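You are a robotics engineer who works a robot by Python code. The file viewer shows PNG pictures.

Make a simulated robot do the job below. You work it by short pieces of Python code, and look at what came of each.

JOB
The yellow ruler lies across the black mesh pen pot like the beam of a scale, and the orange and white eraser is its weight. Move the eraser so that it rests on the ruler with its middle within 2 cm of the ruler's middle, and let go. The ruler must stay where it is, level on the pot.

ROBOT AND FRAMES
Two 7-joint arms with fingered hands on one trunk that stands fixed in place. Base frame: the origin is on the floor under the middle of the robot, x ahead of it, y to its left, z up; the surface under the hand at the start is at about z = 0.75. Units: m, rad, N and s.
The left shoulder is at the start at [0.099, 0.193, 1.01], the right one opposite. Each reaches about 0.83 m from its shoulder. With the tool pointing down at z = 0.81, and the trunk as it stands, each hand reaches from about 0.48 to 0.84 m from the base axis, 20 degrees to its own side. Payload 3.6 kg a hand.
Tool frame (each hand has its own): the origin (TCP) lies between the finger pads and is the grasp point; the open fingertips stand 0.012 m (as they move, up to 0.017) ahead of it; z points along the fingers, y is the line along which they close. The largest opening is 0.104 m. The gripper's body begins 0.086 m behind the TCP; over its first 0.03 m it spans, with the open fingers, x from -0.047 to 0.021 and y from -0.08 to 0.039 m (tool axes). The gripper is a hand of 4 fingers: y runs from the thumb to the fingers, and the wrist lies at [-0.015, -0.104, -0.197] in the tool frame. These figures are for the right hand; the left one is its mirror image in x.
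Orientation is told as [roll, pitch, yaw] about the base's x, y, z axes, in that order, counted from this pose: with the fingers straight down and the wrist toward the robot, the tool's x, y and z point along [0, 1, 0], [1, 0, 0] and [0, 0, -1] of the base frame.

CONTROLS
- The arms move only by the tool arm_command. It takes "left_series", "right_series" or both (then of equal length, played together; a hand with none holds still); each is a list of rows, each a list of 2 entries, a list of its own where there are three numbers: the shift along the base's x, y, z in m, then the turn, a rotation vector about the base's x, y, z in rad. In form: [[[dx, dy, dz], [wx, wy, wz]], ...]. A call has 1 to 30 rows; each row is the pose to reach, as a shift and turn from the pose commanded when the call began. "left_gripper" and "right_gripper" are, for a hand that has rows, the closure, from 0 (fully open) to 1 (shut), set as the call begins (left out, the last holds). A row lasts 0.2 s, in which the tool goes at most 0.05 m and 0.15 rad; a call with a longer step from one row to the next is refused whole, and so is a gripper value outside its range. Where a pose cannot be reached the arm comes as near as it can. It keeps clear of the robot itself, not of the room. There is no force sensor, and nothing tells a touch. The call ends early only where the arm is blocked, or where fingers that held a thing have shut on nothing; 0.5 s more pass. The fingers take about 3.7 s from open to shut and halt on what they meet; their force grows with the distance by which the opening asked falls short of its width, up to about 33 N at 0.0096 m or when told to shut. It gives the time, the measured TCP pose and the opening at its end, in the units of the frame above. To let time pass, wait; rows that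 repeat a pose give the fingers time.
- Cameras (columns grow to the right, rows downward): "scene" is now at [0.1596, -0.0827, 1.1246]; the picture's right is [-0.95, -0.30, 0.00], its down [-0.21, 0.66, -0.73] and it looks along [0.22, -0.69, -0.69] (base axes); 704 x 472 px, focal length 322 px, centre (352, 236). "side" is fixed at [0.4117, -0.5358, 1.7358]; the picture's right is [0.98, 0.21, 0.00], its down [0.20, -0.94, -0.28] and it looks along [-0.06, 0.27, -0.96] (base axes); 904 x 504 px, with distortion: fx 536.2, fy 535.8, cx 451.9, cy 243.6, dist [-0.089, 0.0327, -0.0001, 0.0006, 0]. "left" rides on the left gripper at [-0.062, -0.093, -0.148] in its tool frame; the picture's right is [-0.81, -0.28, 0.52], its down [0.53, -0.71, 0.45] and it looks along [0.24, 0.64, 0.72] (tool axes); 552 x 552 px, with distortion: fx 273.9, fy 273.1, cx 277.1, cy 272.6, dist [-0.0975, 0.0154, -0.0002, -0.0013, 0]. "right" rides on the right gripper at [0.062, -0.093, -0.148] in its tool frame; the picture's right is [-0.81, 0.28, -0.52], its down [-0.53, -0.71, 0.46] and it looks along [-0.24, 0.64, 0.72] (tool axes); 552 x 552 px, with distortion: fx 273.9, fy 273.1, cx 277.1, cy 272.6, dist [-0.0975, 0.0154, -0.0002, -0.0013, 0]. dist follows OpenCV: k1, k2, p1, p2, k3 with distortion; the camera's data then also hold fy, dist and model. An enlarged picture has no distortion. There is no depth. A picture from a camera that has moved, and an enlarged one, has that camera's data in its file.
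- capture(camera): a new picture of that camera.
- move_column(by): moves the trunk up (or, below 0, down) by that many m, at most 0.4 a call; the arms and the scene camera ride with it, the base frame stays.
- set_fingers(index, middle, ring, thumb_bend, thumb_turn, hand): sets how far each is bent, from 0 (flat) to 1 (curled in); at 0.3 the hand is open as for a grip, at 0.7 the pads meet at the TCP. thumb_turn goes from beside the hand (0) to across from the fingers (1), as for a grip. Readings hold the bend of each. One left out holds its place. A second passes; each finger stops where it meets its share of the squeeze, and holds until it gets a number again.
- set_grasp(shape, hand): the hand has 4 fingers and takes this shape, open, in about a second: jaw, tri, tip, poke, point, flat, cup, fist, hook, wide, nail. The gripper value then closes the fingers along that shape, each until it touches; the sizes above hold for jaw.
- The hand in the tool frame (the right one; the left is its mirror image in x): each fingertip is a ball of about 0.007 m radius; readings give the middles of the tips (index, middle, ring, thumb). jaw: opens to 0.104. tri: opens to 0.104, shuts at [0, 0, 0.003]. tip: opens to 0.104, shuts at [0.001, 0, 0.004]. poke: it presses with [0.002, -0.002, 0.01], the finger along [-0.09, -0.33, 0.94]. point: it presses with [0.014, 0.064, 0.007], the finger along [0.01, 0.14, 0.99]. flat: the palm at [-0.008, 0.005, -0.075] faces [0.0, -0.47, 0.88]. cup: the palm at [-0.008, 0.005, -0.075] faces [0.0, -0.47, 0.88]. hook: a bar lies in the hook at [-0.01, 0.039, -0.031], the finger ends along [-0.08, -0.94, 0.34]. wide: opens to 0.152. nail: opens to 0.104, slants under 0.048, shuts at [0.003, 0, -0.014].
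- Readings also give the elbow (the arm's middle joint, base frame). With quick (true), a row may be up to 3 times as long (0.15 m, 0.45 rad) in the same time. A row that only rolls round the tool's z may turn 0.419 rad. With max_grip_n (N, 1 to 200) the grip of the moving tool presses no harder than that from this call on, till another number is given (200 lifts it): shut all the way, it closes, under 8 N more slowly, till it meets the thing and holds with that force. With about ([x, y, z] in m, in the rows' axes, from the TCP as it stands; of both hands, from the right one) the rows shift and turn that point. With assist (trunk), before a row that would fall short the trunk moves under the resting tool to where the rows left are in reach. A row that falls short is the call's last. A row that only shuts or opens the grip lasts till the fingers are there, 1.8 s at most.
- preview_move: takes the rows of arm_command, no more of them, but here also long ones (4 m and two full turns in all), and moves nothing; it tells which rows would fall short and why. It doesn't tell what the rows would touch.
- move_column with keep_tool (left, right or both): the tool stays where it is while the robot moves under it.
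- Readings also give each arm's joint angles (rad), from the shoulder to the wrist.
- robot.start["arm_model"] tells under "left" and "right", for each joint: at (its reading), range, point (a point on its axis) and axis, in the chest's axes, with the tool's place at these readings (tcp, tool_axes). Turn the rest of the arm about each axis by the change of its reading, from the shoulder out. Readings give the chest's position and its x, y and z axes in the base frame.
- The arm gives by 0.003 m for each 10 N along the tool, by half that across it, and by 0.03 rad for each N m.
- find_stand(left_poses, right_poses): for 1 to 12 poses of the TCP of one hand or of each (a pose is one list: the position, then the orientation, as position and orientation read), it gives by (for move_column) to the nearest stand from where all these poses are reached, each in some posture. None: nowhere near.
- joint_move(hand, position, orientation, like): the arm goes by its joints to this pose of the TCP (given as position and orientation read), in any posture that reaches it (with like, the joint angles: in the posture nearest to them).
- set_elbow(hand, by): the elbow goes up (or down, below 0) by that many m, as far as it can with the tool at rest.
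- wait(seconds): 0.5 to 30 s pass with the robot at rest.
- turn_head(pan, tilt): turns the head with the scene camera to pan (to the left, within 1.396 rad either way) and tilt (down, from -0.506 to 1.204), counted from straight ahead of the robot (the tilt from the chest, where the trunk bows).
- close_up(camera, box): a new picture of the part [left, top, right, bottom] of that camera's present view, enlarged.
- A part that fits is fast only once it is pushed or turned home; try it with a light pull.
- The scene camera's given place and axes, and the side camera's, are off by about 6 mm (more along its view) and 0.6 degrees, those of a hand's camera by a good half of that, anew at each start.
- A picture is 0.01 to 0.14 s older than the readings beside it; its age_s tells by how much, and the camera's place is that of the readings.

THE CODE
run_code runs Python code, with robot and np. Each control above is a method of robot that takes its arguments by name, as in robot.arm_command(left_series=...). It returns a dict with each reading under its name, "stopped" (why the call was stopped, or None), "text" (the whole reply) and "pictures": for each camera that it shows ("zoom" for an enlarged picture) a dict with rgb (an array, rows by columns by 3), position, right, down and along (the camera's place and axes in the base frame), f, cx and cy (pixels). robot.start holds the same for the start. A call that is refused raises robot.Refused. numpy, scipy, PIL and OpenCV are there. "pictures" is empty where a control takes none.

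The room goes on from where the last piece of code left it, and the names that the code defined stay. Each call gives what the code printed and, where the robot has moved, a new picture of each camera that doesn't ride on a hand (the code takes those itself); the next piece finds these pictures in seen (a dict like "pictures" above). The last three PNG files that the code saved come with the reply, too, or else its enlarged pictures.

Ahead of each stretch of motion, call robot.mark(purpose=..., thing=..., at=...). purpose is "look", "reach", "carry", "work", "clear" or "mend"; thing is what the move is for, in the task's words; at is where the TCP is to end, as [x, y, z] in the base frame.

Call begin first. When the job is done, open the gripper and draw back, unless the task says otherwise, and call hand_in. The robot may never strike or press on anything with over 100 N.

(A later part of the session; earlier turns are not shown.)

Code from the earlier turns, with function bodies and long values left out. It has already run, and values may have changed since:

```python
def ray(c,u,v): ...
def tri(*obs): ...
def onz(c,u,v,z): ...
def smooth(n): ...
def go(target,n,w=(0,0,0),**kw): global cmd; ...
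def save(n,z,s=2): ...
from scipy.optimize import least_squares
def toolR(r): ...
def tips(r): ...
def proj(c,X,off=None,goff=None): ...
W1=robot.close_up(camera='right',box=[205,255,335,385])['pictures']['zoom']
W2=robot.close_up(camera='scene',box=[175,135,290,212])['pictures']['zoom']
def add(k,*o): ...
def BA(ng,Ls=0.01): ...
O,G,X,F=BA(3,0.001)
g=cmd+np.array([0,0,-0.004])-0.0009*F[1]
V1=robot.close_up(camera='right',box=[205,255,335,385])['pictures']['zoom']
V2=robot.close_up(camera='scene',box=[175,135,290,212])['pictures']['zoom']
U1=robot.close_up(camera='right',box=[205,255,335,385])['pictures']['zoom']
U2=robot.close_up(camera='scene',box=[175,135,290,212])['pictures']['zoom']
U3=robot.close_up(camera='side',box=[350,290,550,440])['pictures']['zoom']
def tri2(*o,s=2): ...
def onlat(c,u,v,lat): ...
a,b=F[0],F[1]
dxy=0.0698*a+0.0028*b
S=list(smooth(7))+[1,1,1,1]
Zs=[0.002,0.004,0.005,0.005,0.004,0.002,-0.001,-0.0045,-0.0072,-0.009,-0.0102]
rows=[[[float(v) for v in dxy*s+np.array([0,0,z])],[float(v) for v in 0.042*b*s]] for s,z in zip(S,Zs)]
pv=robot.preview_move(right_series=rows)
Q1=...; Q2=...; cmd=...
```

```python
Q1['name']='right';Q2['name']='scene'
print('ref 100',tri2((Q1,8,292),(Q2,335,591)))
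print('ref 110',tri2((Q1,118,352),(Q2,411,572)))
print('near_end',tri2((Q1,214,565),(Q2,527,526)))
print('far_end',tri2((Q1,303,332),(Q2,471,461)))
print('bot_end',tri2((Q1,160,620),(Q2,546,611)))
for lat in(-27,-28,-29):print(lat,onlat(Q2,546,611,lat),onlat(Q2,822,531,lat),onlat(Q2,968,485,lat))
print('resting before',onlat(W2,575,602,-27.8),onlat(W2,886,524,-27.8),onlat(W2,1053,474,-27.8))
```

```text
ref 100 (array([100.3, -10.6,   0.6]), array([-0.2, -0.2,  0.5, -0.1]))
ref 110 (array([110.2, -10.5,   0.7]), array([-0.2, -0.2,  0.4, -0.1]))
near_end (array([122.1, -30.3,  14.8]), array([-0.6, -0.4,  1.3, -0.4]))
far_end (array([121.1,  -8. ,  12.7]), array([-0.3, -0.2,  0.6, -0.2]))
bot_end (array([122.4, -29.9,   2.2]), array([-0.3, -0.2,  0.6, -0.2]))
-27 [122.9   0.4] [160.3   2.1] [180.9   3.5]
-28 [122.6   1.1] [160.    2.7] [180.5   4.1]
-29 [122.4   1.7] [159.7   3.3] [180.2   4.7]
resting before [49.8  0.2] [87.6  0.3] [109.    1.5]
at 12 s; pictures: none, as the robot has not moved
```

```python
pl=cmd+np.array([0,0,-0.0015])
robot.mark(purpose='carry',thing='orange and white eraser',at=[float(v) for v in pl])
r7=go(pl,2)
robot.mark(purpose='clear',thing='orange and white eraser',at=[float(v) for v in pl])
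r8=go(pl,1,right_gripper=0.6)
Q3=robot.close_up(camera='right',box=[205,255,335,385])['pictures']['zoom']
Q4=robot.close_up(camera='scene',box=[225,122,340,199])['pictures']['zoom']
save('a',Q3,1);save('b',Q4,1)
```

```text
stopped None
t 12.2
right_position [0.3972, -0.4945, 0.8656]
right_orientation [0.04, -0.002, -0.786]
right_opening 0.0173
right_bend [0.64, 0.64, 1.0, 0.62, 1.0]
right_fingertips [[0.0083, 0.0143, 0.004], [-0.0092, 0.0151, 0.0033], [-0.0244, -0.0048, -0.0644], [-0.0016, -0.0188, 0.0032]]
right_joint angles [1.028, 2.281, -0.707, 2.199, 1.285, -0.73, 1.408]
chest position [0.0823, 0.0003, 1.0225]
stopped None
t 13.6
right_position [0.3972, -0.4945, 0.8638]
right_orientation [0.04, -0.001, -0.783]
right_opening 0.0402
right_bend [0.54, 0.54, 0.95, 0.54, 1.0]
right_fingertips [[0.0093, 0.0281, 0.004], [-0.0092, 0.028, 0.0038], [-0.0256, -0.0066, -0.0562], [0.0003, -0.0285, 0.0028]]
right_joint angles [1.028, 2.281, -0.709, 2.199, 1.285, -0.73, 1.41]
chest position [0.0824, 0.0002, 1.0225]
at 14 s; pictures: scene, side, a.png, b.png
```

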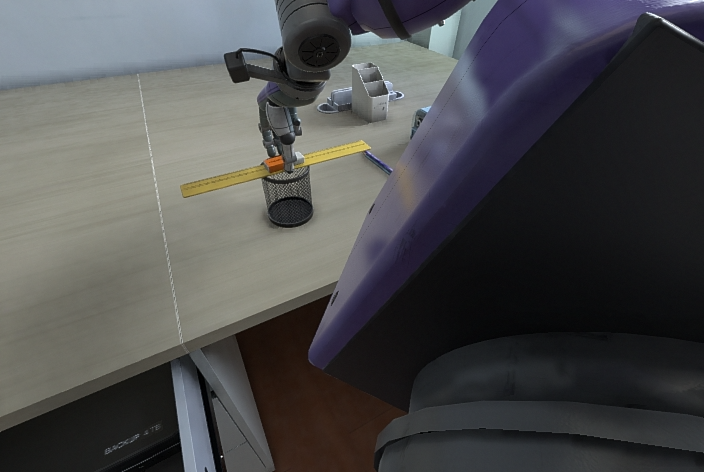

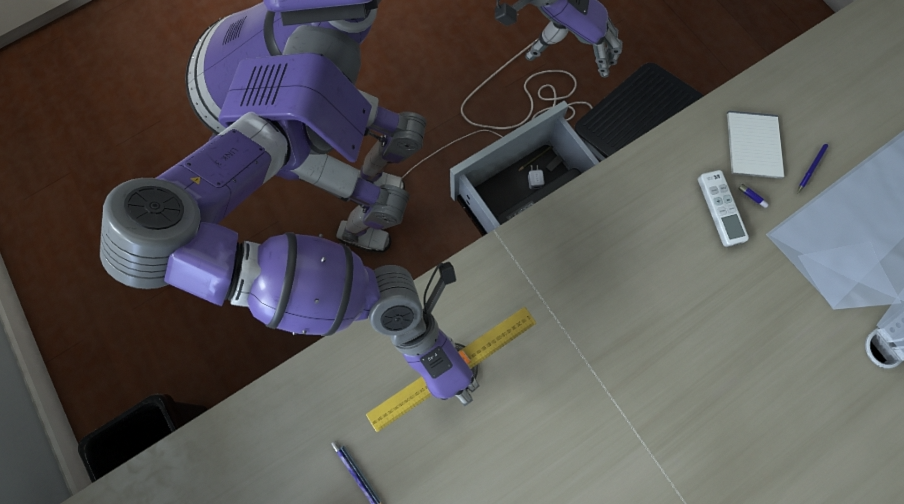

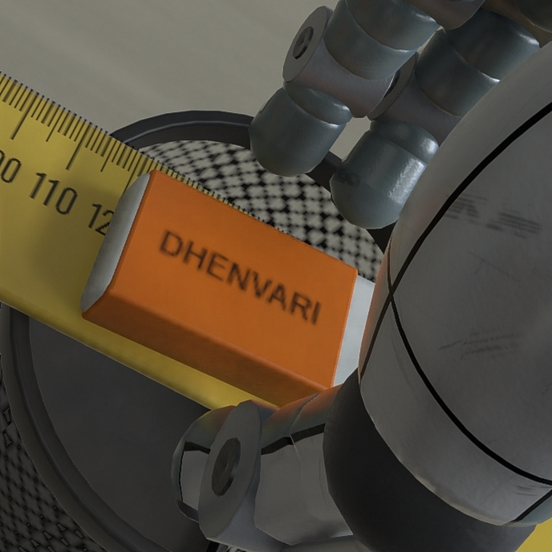

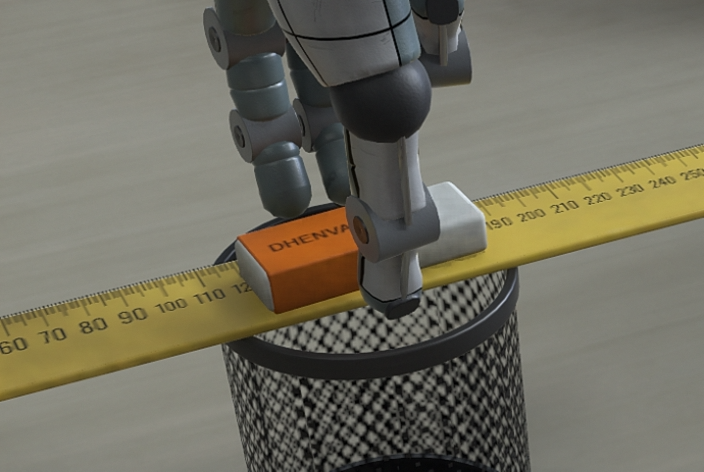

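```python
up=cmd+np.array([0,0,0.15])
robot.mark(purpose='clear',thing='orange and white eraser',at=[float(v) for v in up])
r9=go(up,11,right_gripper=0.0)
E1=robot.close_up(camera='scene',box=[165,110,385,250])['pictures']['zoom']
E2=robot.close_up(camera='scene',box=[225,122,340,199])['pictures']['zoom']
E3=robot.close_up(camera='side',box=[350,290,550,440])['pictures']['zoom']
save('a',E1,1);save('b',E2,2);save('c',E3,1)
```

```text
stopped None
t 16.3
right_position [0.3986, -0.4961, 1.0148]
right_orientation [0.042, -0.001, -0.784]
right_opening 0.0963
right_bend [0.3, 0.3, 0.95, 0.35, 0.97]
right_fingertips [[0.0091, 0.058, 0.0028], [-0.0098, 0.06, 0.004], [-0.0256, -0.0066, -0.0562], [0.0004, -0.0611, 0.0018]]
right_joint angles [1.204, 2.285, -0.384, 1.974, 1.728, -1.143, 0.977]
chest position [0.0826, 0.0002, 1.0221]
at 17 s; pictures: scene, side, a.png, b.png, c.png
```

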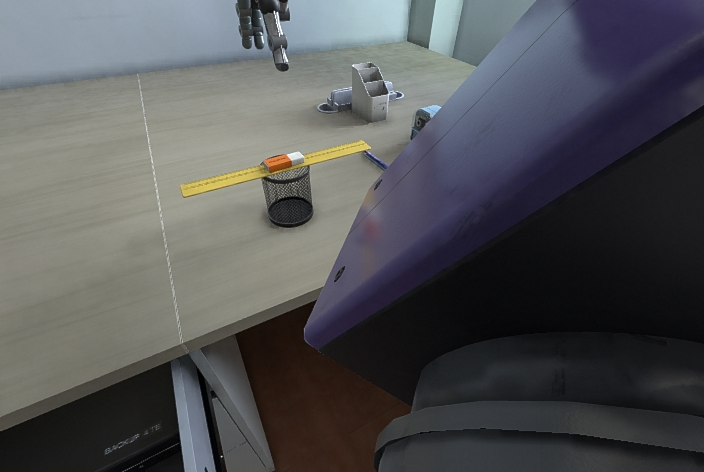

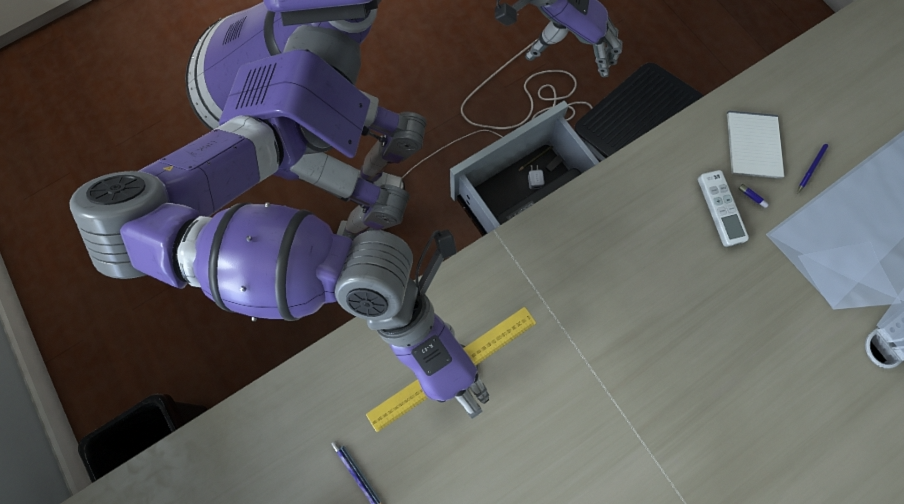

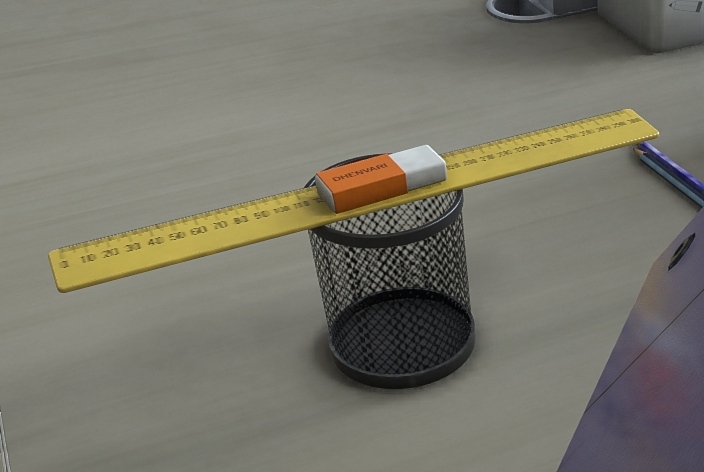

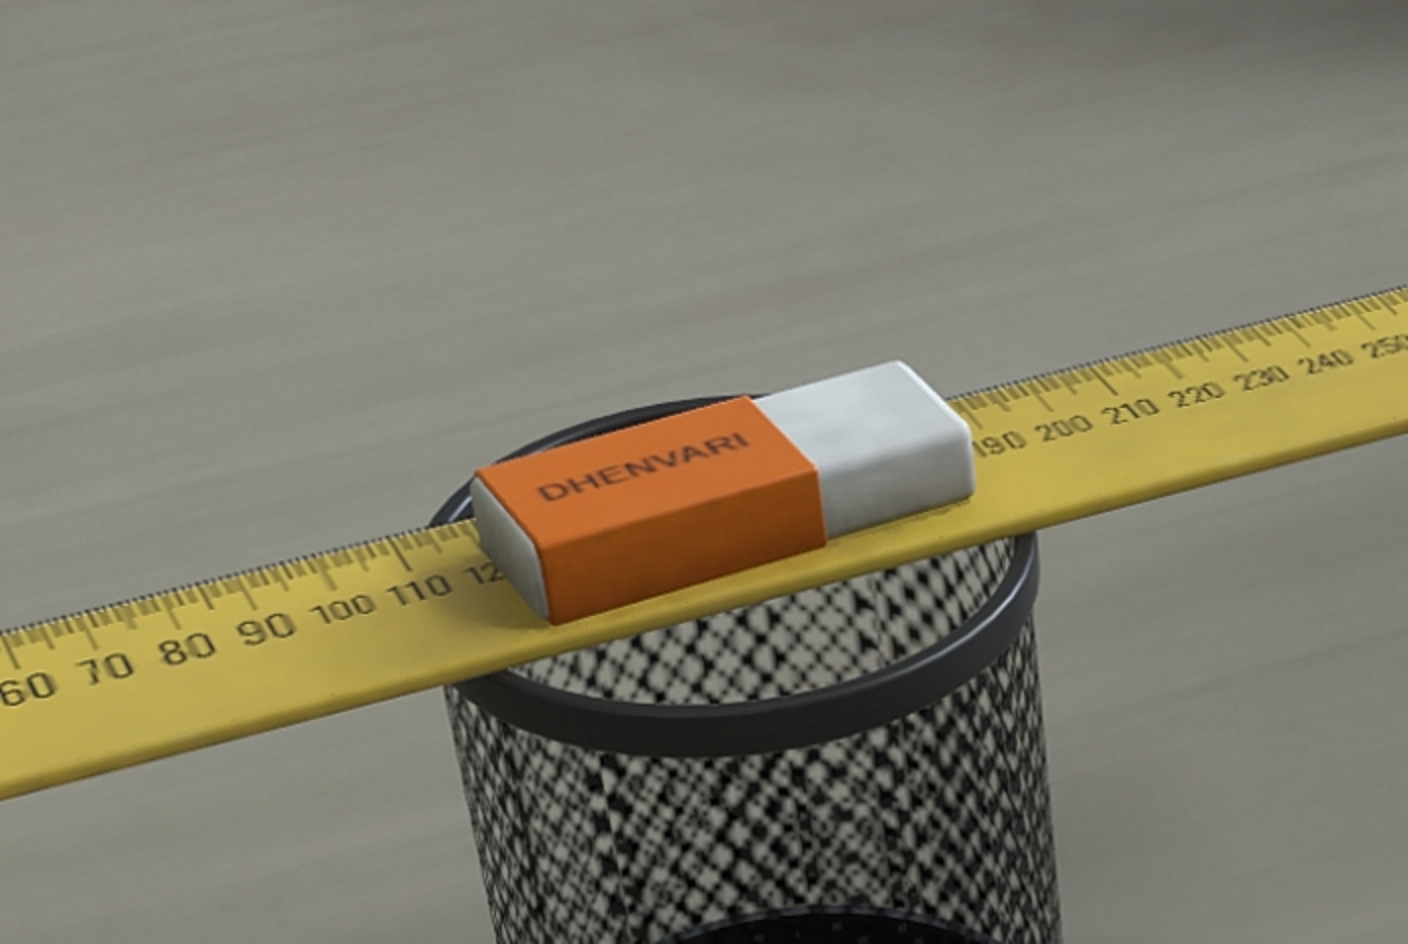

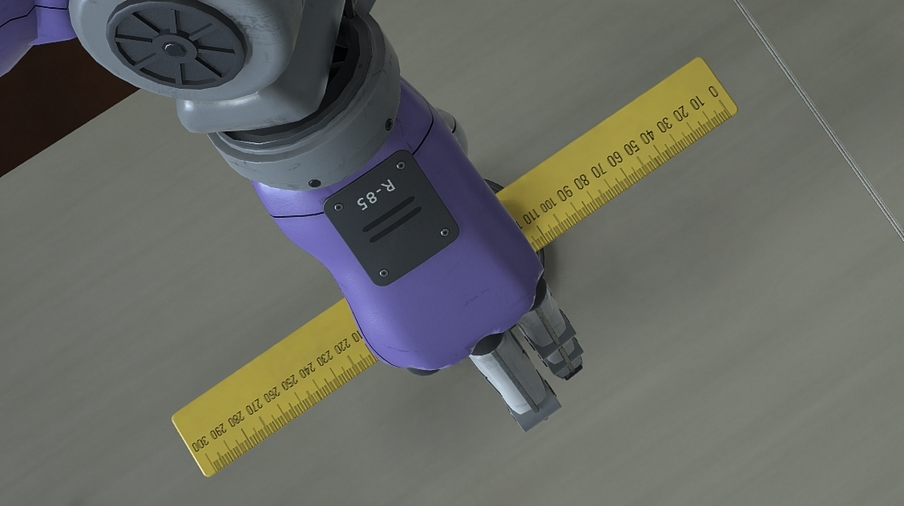

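Request:
hand_in()

```text
Handed in.
```

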